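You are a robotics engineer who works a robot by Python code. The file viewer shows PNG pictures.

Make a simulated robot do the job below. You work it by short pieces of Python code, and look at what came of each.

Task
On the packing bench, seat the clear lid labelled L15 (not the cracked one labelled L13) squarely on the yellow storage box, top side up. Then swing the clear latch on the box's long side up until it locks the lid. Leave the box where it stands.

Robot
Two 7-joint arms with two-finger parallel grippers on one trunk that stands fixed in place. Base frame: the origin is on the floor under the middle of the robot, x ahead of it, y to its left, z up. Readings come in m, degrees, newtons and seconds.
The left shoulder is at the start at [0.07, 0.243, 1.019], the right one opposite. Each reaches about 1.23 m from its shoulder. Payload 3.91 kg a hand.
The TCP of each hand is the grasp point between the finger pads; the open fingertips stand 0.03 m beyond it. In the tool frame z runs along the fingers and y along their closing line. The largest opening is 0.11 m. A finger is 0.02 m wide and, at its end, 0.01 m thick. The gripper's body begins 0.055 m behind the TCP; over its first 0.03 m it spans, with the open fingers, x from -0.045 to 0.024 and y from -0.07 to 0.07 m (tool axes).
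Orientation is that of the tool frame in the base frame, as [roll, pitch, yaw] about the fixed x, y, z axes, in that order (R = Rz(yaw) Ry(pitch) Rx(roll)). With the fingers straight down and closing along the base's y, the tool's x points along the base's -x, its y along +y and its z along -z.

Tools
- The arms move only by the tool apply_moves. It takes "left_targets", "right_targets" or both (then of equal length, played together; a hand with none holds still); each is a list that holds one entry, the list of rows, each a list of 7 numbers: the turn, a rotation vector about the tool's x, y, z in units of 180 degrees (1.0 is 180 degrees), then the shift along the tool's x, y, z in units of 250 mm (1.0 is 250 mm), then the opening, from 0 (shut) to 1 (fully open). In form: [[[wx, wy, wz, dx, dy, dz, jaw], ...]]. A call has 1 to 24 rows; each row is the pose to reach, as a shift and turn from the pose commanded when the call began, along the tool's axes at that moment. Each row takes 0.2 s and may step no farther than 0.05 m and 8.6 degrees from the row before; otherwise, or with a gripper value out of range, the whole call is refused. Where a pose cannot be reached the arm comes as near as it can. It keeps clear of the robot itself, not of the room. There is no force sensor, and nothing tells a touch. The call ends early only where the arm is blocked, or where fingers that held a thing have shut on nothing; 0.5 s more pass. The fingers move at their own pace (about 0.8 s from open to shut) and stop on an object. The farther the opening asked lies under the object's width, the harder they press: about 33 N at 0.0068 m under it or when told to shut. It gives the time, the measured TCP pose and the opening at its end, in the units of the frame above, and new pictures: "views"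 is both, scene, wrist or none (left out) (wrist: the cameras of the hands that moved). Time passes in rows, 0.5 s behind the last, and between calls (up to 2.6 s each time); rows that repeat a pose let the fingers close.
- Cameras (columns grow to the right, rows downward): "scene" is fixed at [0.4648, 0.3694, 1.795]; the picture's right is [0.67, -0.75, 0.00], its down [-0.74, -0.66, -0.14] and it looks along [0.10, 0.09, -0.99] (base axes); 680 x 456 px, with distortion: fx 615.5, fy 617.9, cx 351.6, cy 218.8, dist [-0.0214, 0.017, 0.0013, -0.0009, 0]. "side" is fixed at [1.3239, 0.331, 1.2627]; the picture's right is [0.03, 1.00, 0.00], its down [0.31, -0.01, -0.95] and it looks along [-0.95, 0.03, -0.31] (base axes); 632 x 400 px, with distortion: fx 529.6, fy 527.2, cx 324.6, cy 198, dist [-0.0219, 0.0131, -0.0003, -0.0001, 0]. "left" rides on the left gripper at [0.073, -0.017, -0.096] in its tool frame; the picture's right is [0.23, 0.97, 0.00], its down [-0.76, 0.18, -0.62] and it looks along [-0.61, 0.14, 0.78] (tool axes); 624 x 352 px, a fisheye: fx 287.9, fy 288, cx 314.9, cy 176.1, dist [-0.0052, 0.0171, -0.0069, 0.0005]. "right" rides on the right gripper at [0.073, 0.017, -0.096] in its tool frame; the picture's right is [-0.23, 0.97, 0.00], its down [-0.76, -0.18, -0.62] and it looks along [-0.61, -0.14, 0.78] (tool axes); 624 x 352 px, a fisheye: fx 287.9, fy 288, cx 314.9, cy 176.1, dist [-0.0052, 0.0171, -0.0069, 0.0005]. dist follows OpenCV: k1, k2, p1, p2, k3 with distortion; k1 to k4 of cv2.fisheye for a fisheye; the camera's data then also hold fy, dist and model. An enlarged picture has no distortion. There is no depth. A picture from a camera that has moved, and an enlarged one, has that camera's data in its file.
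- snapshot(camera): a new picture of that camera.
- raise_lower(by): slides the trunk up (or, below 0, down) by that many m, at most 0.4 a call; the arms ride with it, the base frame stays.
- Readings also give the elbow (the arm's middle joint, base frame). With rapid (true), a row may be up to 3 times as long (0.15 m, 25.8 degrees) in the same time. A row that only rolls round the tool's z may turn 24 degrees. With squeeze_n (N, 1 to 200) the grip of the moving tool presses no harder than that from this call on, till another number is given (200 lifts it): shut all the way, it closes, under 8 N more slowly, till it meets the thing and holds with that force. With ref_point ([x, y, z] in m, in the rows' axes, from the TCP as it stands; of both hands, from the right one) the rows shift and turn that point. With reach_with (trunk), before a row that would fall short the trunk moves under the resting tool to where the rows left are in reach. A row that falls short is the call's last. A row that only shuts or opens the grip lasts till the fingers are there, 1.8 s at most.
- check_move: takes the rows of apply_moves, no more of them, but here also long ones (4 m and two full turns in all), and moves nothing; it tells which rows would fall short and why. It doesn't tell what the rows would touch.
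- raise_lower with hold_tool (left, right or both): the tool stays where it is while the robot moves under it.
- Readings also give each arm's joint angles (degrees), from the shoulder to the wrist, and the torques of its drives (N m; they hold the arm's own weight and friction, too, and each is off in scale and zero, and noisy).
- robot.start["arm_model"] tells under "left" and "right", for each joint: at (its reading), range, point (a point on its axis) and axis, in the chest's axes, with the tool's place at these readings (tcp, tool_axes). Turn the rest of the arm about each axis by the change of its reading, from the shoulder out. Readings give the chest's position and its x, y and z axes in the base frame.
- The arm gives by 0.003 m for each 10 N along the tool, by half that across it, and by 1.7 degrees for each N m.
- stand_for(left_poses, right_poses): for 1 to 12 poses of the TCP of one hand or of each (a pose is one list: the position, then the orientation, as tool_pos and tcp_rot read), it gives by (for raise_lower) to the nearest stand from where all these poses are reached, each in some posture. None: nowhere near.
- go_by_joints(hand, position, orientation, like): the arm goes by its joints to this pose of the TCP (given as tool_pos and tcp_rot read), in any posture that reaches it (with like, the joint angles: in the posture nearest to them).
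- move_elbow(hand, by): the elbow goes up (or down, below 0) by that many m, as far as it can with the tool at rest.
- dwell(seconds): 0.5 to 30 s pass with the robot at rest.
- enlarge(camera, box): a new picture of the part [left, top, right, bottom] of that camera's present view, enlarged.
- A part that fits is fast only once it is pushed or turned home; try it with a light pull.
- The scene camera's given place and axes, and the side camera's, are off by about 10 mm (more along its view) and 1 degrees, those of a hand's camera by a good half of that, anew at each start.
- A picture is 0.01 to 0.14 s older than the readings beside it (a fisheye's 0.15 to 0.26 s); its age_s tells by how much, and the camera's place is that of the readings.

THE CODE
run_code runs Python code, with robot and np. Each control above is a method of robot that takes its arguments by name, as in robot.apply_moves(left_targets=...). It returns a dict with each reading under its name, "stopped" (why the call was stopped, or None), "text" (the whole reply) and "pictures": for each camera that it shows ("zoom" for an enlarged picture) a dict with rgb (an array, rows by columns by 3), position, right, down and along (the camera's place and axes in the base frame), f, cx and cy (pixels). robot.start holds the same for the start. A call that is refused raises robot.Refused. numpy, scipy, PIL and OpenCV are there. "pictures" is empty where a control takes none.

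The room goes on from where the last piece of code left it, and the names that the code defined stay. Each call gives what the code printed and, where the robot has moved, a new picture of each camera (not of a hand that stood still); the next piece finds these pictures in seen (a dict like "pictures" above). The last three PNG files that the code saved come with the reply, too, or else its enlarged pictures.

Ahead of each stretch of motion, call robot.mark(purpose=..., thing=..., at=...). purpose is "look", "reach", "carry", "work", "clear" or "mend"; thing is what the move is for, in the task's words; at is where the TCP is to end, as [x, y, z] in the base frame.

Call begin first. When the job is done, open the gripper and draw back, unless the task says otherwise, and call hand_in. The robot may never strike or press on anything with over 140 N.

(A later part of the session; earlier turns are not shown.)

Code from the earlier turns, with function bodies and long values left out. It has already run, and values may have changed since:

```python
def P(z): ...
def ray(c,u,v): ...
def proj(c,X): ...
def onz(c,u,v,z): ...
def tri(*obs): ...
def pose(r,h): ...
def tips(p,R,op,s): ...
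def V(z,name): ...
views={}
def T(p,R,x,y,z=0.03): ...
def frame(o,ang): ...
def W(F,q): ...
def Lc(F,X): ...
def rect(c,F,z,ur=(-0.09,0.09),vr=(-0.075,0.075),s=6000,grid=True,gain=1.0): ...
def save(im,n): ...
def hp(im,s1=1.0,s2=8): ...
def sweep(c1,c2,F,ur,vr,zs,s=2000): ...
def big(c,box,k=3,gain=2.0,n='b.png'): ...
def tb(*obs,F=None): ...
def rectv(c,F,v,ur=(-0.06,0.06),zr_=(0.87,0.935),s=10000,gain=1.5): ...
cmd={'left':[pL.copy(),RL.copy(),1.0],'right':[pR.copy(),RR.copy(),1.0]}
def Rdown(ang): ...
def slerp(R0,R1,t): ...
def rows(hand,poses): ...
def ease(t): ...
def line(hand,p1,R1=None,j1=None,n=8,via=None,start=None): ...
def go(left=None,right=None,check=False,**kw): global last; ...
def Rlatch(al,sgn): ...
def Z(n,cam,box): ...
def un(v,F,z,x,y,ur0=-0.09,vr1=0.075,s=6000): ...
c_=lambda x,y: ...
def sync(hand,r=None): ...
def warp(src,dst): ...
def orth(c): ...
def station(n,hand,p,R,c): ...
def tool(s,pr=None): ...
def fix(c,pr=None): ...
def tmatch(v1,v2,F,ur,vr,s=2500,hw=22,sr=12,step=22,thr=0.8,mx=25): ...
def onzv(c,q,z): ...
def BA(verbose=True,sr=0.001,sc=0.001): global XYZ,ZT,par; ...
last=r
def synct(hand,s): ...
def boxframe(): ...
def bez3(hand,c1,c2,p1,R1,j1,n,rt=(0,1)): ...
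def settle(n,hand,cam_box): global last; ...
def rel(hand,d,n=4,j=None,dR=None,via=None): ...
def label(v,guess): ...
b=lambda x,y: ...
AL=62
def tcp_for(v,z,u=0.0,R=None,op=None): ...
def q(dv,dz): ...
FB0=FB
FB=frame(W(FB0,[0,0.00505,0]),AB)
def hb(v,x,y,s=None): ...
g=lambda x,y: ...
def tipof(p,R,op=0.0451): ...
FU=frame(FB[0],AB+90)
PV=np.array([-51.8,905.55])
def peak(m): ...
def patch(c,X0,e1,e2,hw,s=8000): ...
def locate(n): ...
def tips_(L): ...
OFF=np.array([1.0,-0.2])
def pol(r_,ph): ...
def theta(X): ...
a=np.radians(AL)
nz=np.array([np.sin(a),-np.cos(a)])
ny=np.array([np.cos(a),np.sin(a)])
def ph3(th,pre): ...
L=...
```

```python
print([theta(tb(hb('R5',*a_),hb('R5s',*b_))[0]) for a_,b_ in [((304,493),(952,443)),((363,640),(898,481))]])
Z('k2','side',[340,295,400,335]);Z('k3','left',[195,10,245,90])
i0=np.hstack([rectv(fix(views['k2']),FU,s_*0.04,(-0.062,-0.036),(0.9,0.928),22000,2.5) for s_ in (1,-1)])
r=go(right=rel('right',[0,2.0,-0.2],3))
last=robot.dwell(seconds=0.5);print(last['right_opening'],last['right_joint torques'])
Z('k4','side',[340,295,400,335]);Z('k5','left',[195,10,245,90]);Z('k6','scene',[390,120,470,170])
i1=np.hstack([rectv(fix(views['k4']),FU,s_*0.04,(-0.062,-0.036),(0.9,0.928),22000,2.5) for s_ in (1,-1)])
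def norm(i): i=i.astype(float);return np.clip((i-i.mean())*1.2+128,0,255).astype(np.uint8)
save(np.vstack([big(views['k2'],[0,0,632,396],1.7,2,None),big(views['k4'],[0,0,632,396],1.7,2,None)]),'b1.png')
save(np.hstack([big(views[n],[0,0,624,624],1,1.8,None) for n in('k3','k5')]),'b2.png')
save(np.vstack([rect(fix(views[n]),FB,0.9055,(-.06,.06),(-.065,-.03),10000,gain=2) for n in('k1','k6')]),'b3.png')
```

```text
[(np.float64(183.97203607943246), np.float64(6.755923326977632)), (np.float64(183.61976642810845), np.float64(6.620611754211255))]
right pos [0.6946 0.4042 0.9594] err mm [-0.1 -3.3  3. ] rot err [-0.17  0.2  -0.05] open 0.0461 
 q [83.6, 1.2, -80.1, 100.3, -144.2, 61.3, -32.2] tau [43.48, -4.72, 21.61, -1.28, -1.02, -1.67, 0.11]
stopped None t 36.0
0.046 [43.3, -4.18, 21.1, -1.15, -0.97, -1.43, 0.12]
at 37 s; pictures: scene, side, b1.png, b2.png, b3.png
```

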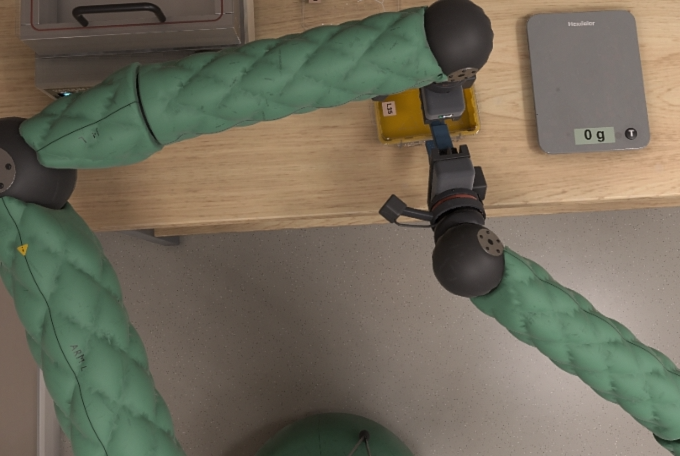

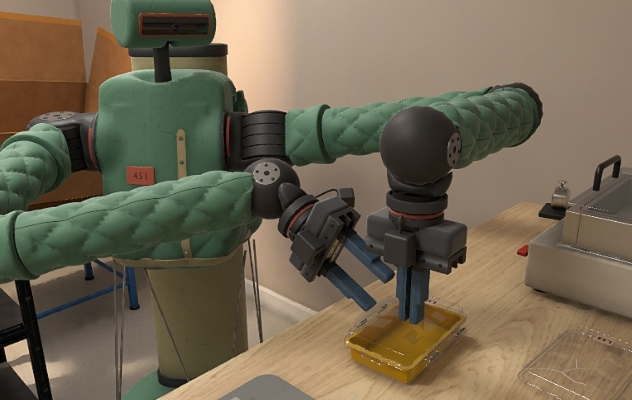

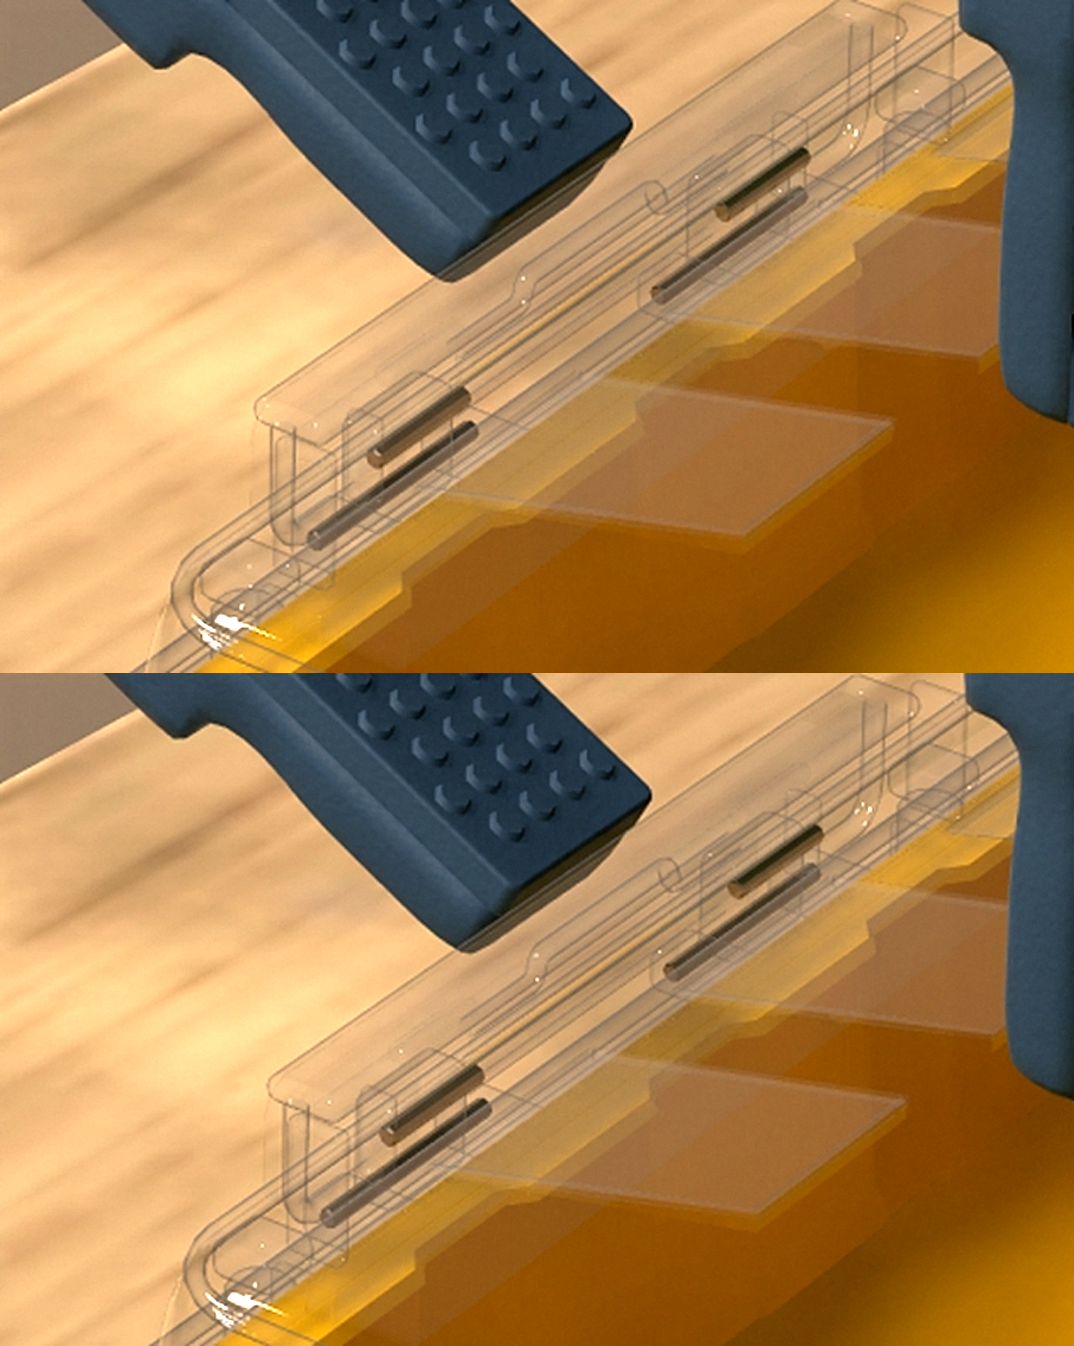

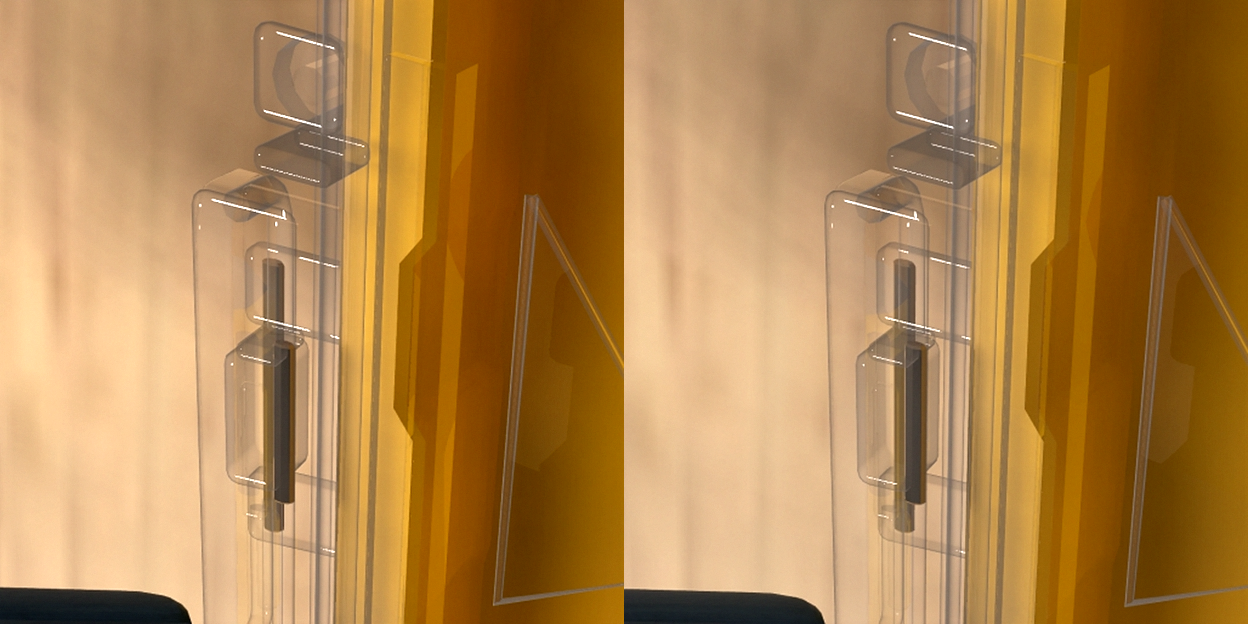

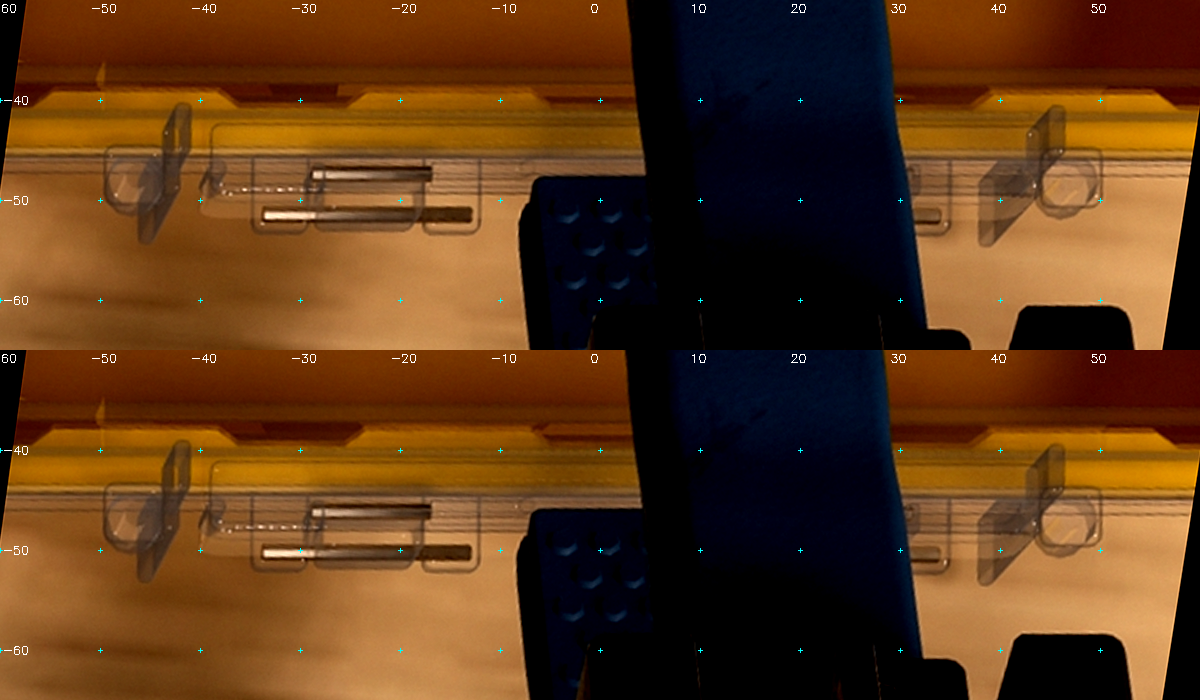

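```python
p0,R0,j0=cmd['right'];tg=p0-R0[:,2]*0.11+[0,0,0.02]
robot.mark(purpose='clear',thing='clear latch',at=[float(x) for x in tg])
pl=line('right',tg,n=9,via=p0-R0[:,2]*0.05)
pl=[(p,R,j0 if i<3 else min(1.0,j0+(1-j0)*(i-2)/4)) for i,(p,R,j) in enumerate(pl)]
r=go(right=pl)
Z('m4','side',[340,295,400,335]);Z('m5','left',[195,10,245,90]);Z('m6','scene',[390,120,470,170])
save(np.vstack([big(views['k4'],[0,0,632,396],1.7,2,None),big(views['m4'],[0,0,632,396],1.7,2,None)]),'b1.png')
save(np.hstack([big(views[n],[0,0,624,624],1,1.8,None) for n in('k5','m5')]),'b2.png')
save(np.vstack([rect(fix(views[n]),FB,0.9055,(-.06,.06),(-.065,-.03),10000,gain=2) for n in('k6','m6')]),'b3.png')
```

```text
right pos [0.632  0.332  1.0277] err mm [ 0.8 -2.2 -0.5] rot err [-0.02  0.07 -0.05] open 0.1096 
 q [87.7, 7.4, -76.1, 113.3, -139.4, 68.9, -29.1] tau [41.9, -0.72, 20.74, -2.05, -0.76, -0.7, 0.07]
stopped None t 38.6
at 39 s; pictures: scene, right, side, b1.png, b2.png, b3.png
```

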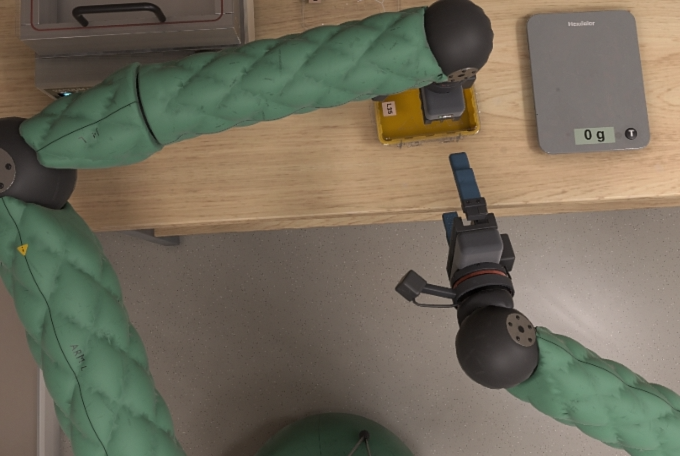

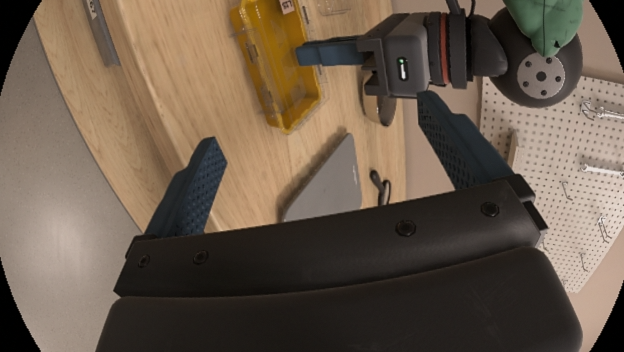

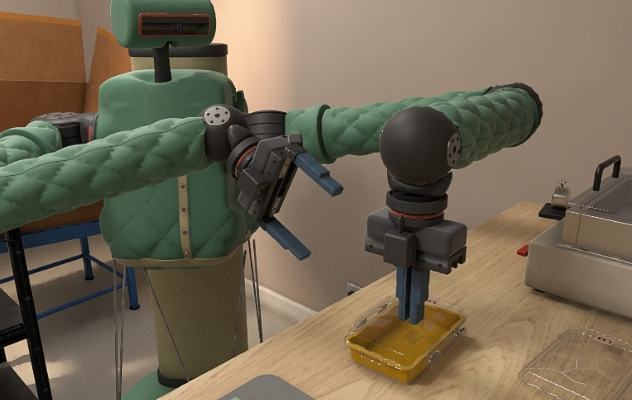

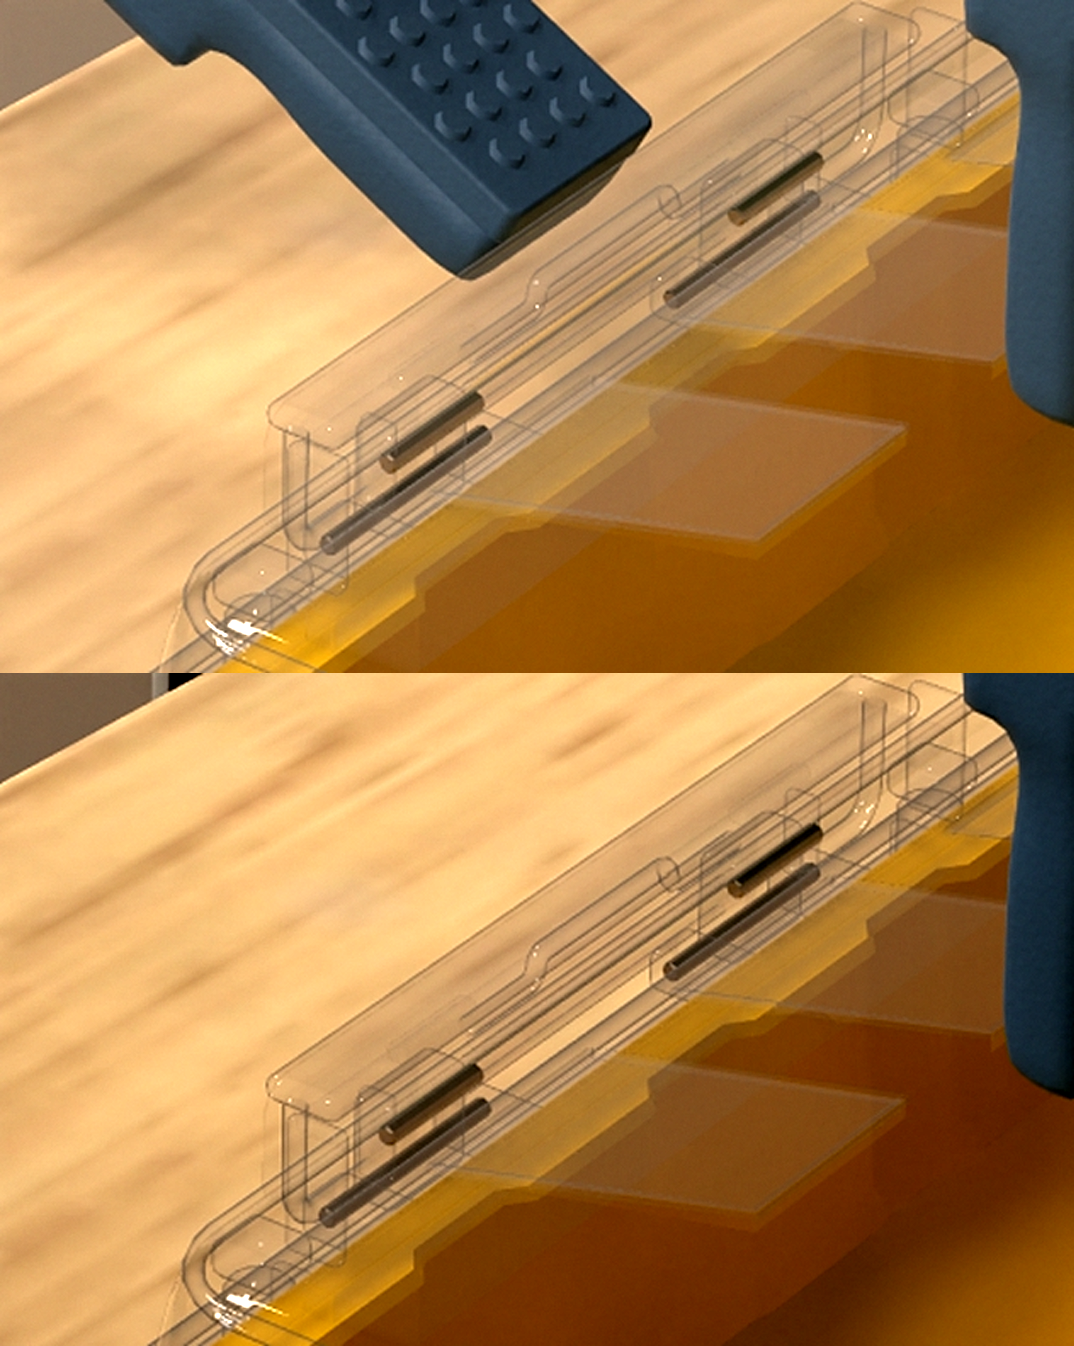

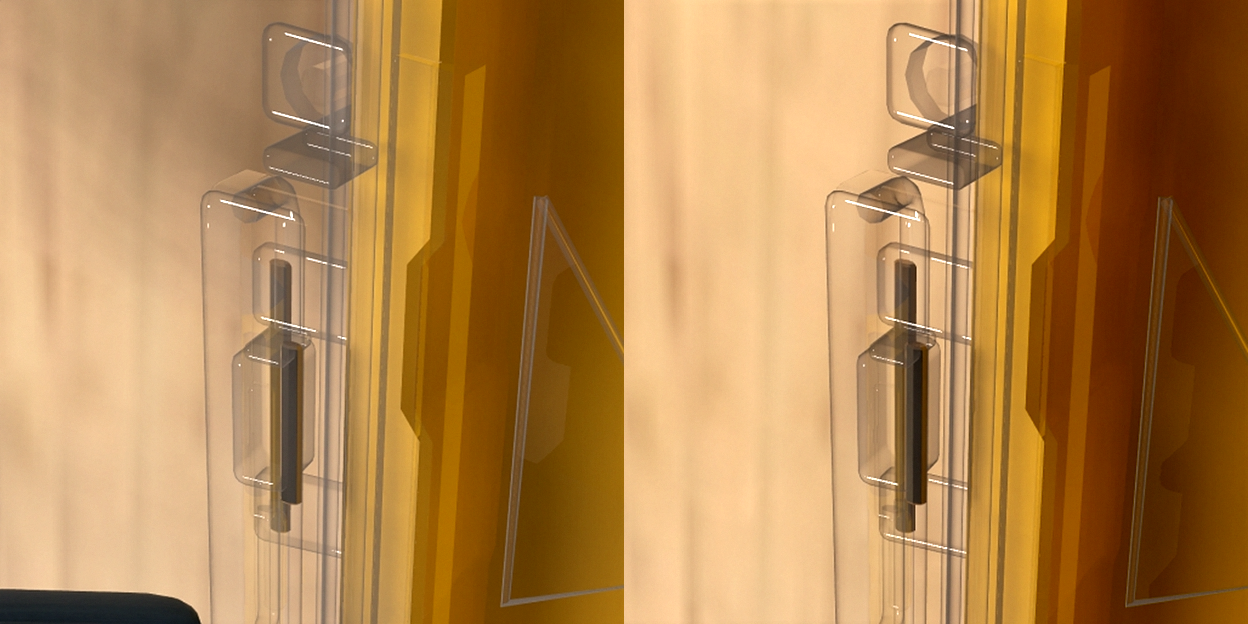

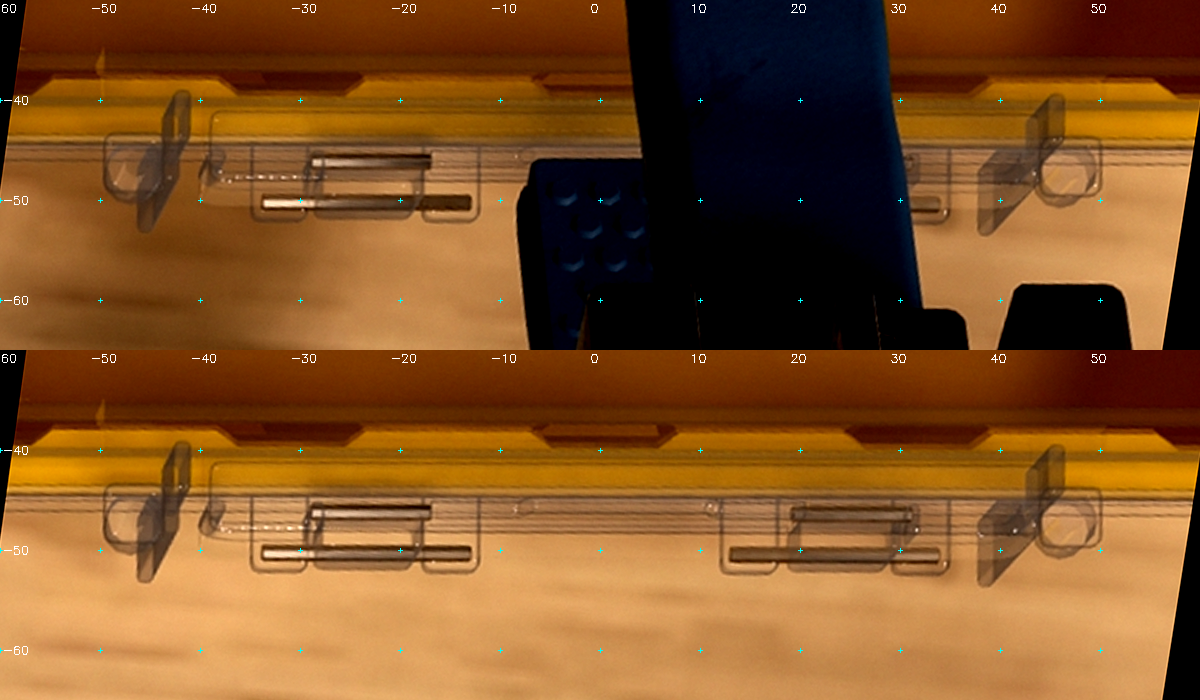

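```python
p0,R0,j0=cmd['left'];tg=p0+FB[1]@np.array([-0.06,0.04,0.12])
robot.mark(purpose='clear',thing='clear lid labelled L15',at=[float(x) for x in tg])
pl=bez3('left',p0+[0,0,0.04],p0+[0,0,0.09],tg,R0,j0,10)
pl=[(p,R,j0 if i<3 else min(1.0,j0+(1-j0)*(i-2)/4)) for i,(p,R,j) in enumerate(pl)]
r=go(left=pl)
Z('n1','side',[330,280,480,390]);Z('n2','scene',[360,60,500,165]);Z('n3','right',[215,0,340,140])
save(rect(fix(views['n2']),FB0,0.9087,gain=1.8),'b1.png');big(views['n1'],[0,0,632,400],2,1.6,'b2.png');big(views['n3'],[0,0,624,624],1.8,1.6,'b3.png');
```

```text
left pos [0.7214 0.5288 1.0699] err mm [-0.7  1.3  1.4] rot err [-0.15  0.13 -0.25] open 0.1099 
 q [123.6, 67.9, -105.7, 97.4, 104.0, -103.3, -11.6] tau [33.59, -19.81, 19.77, -2.94, 0.06, -0.02, -0.1]
stopped None t 41.0
at 41 s; pictures: scene, left, side, b1.png, b2.png, b3.png
```

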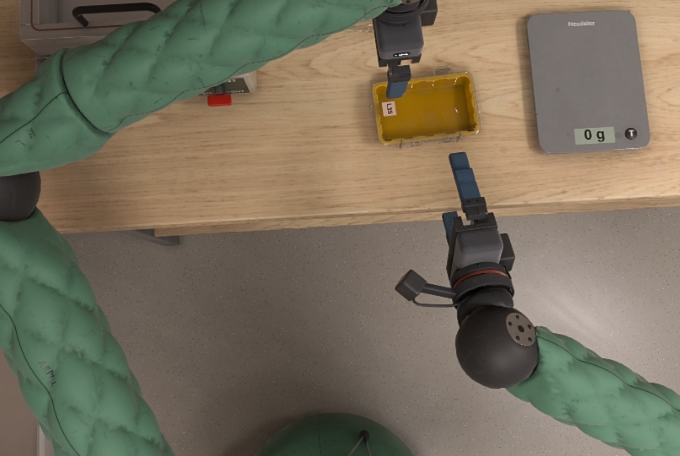

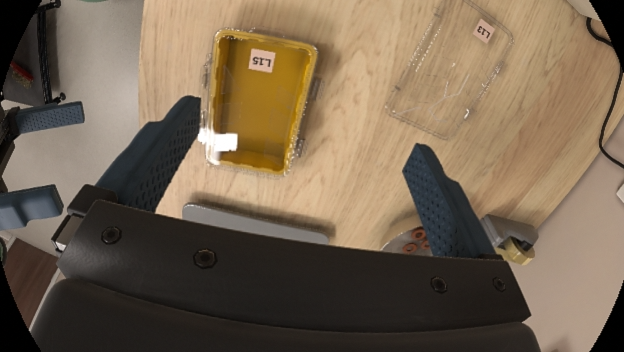

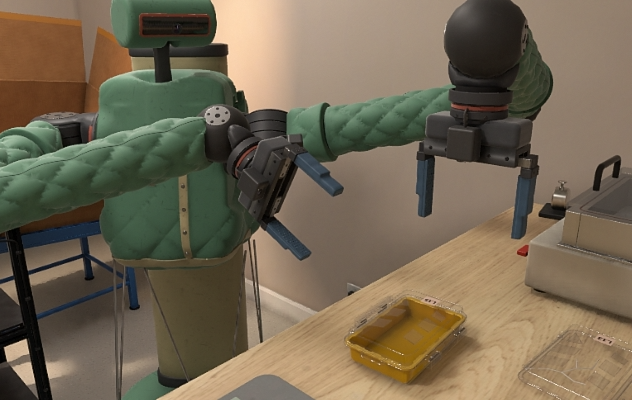

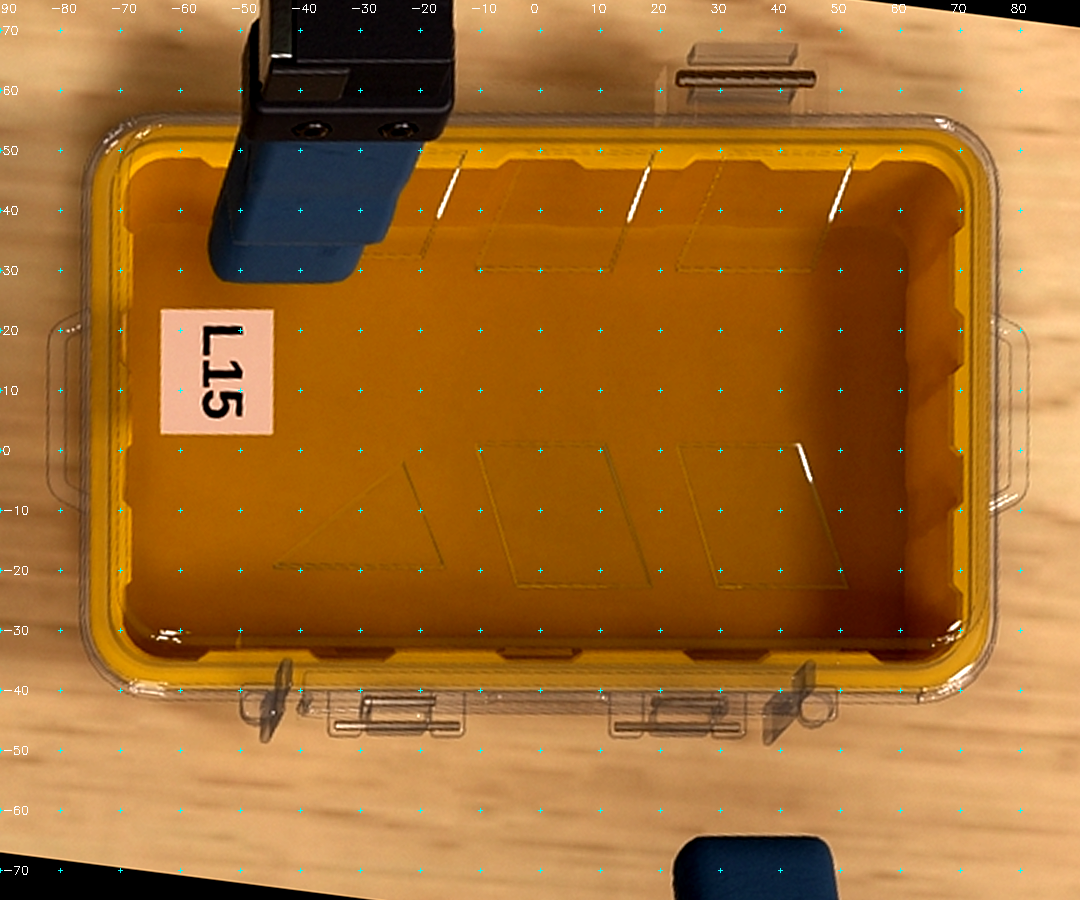

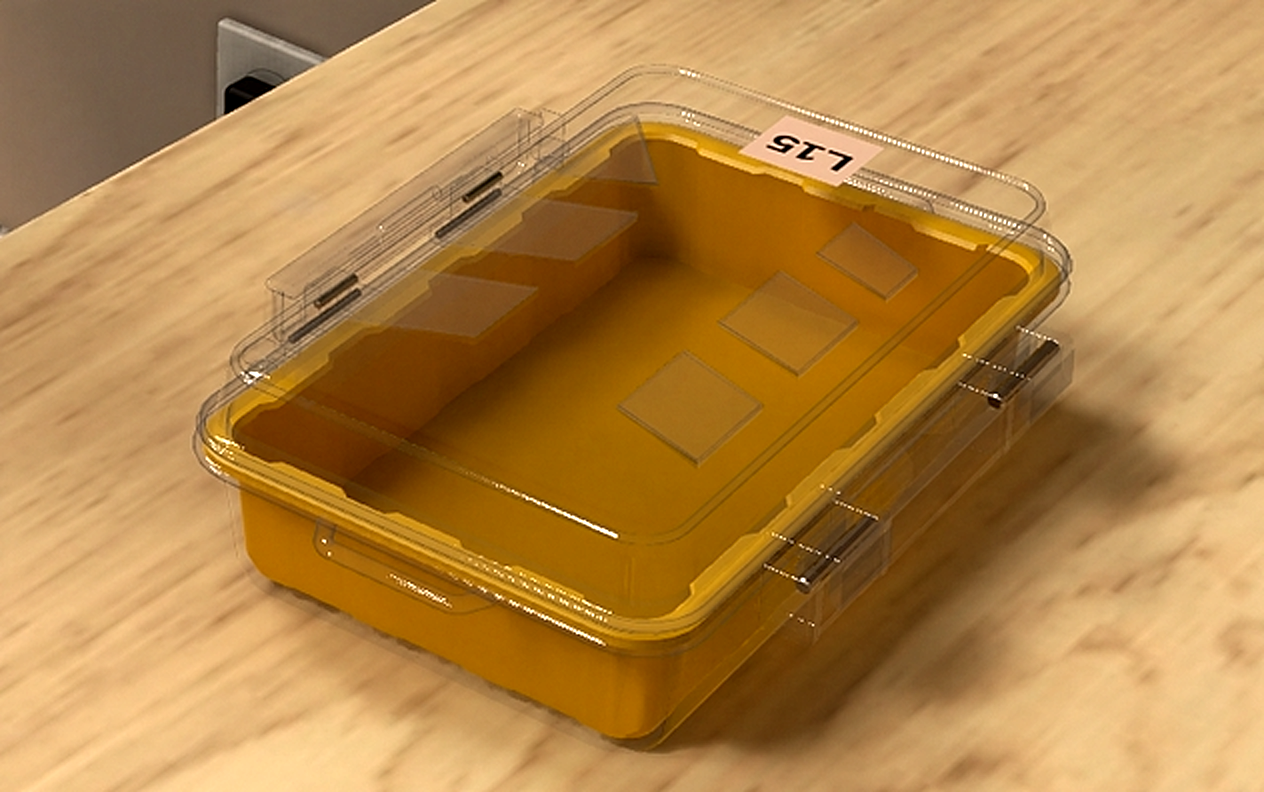

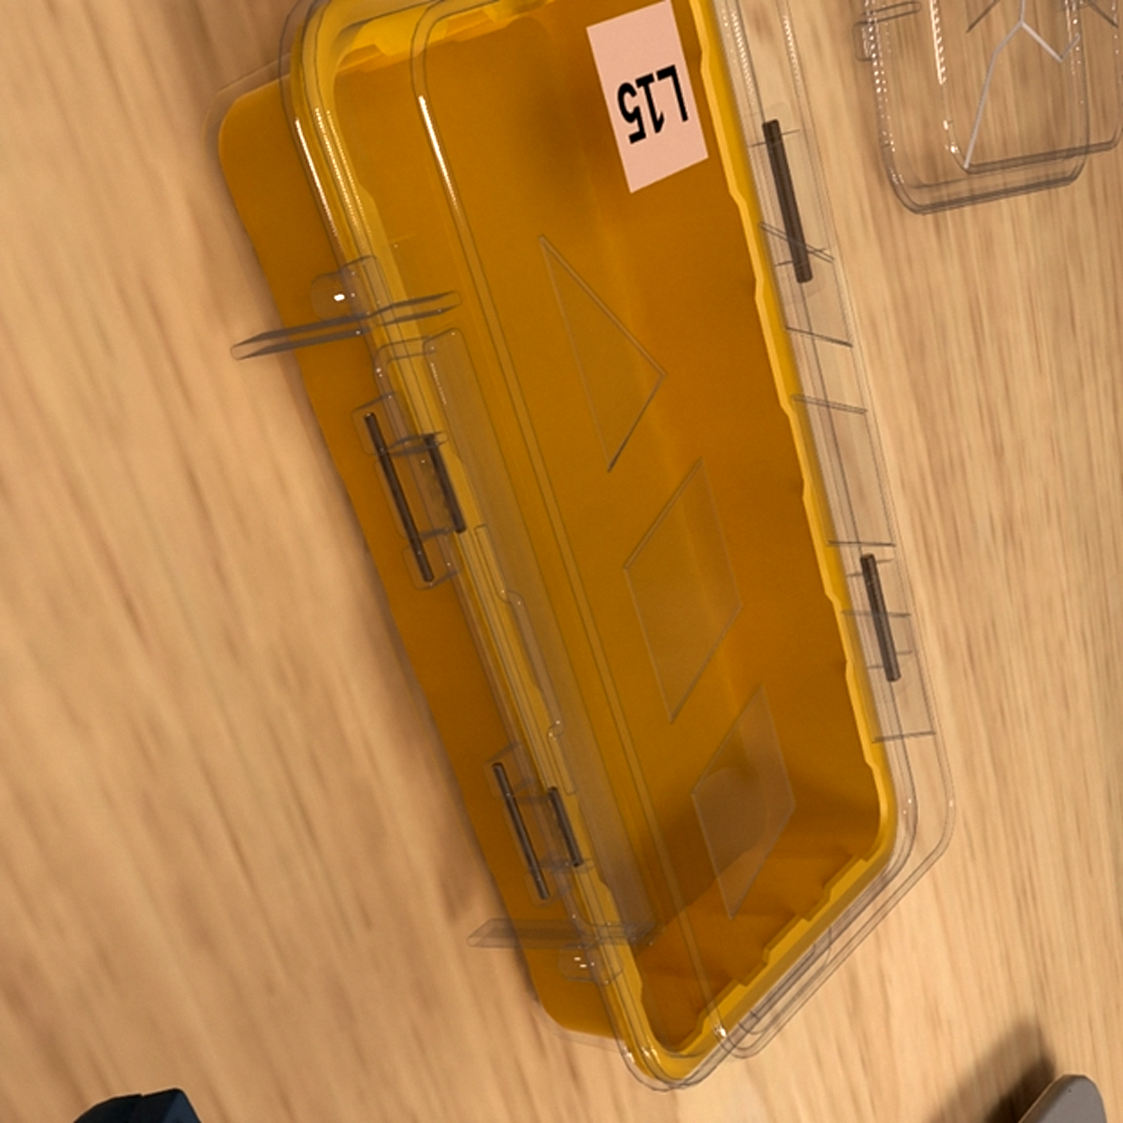

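Request:
hand_in()

```text
Handed in.
```

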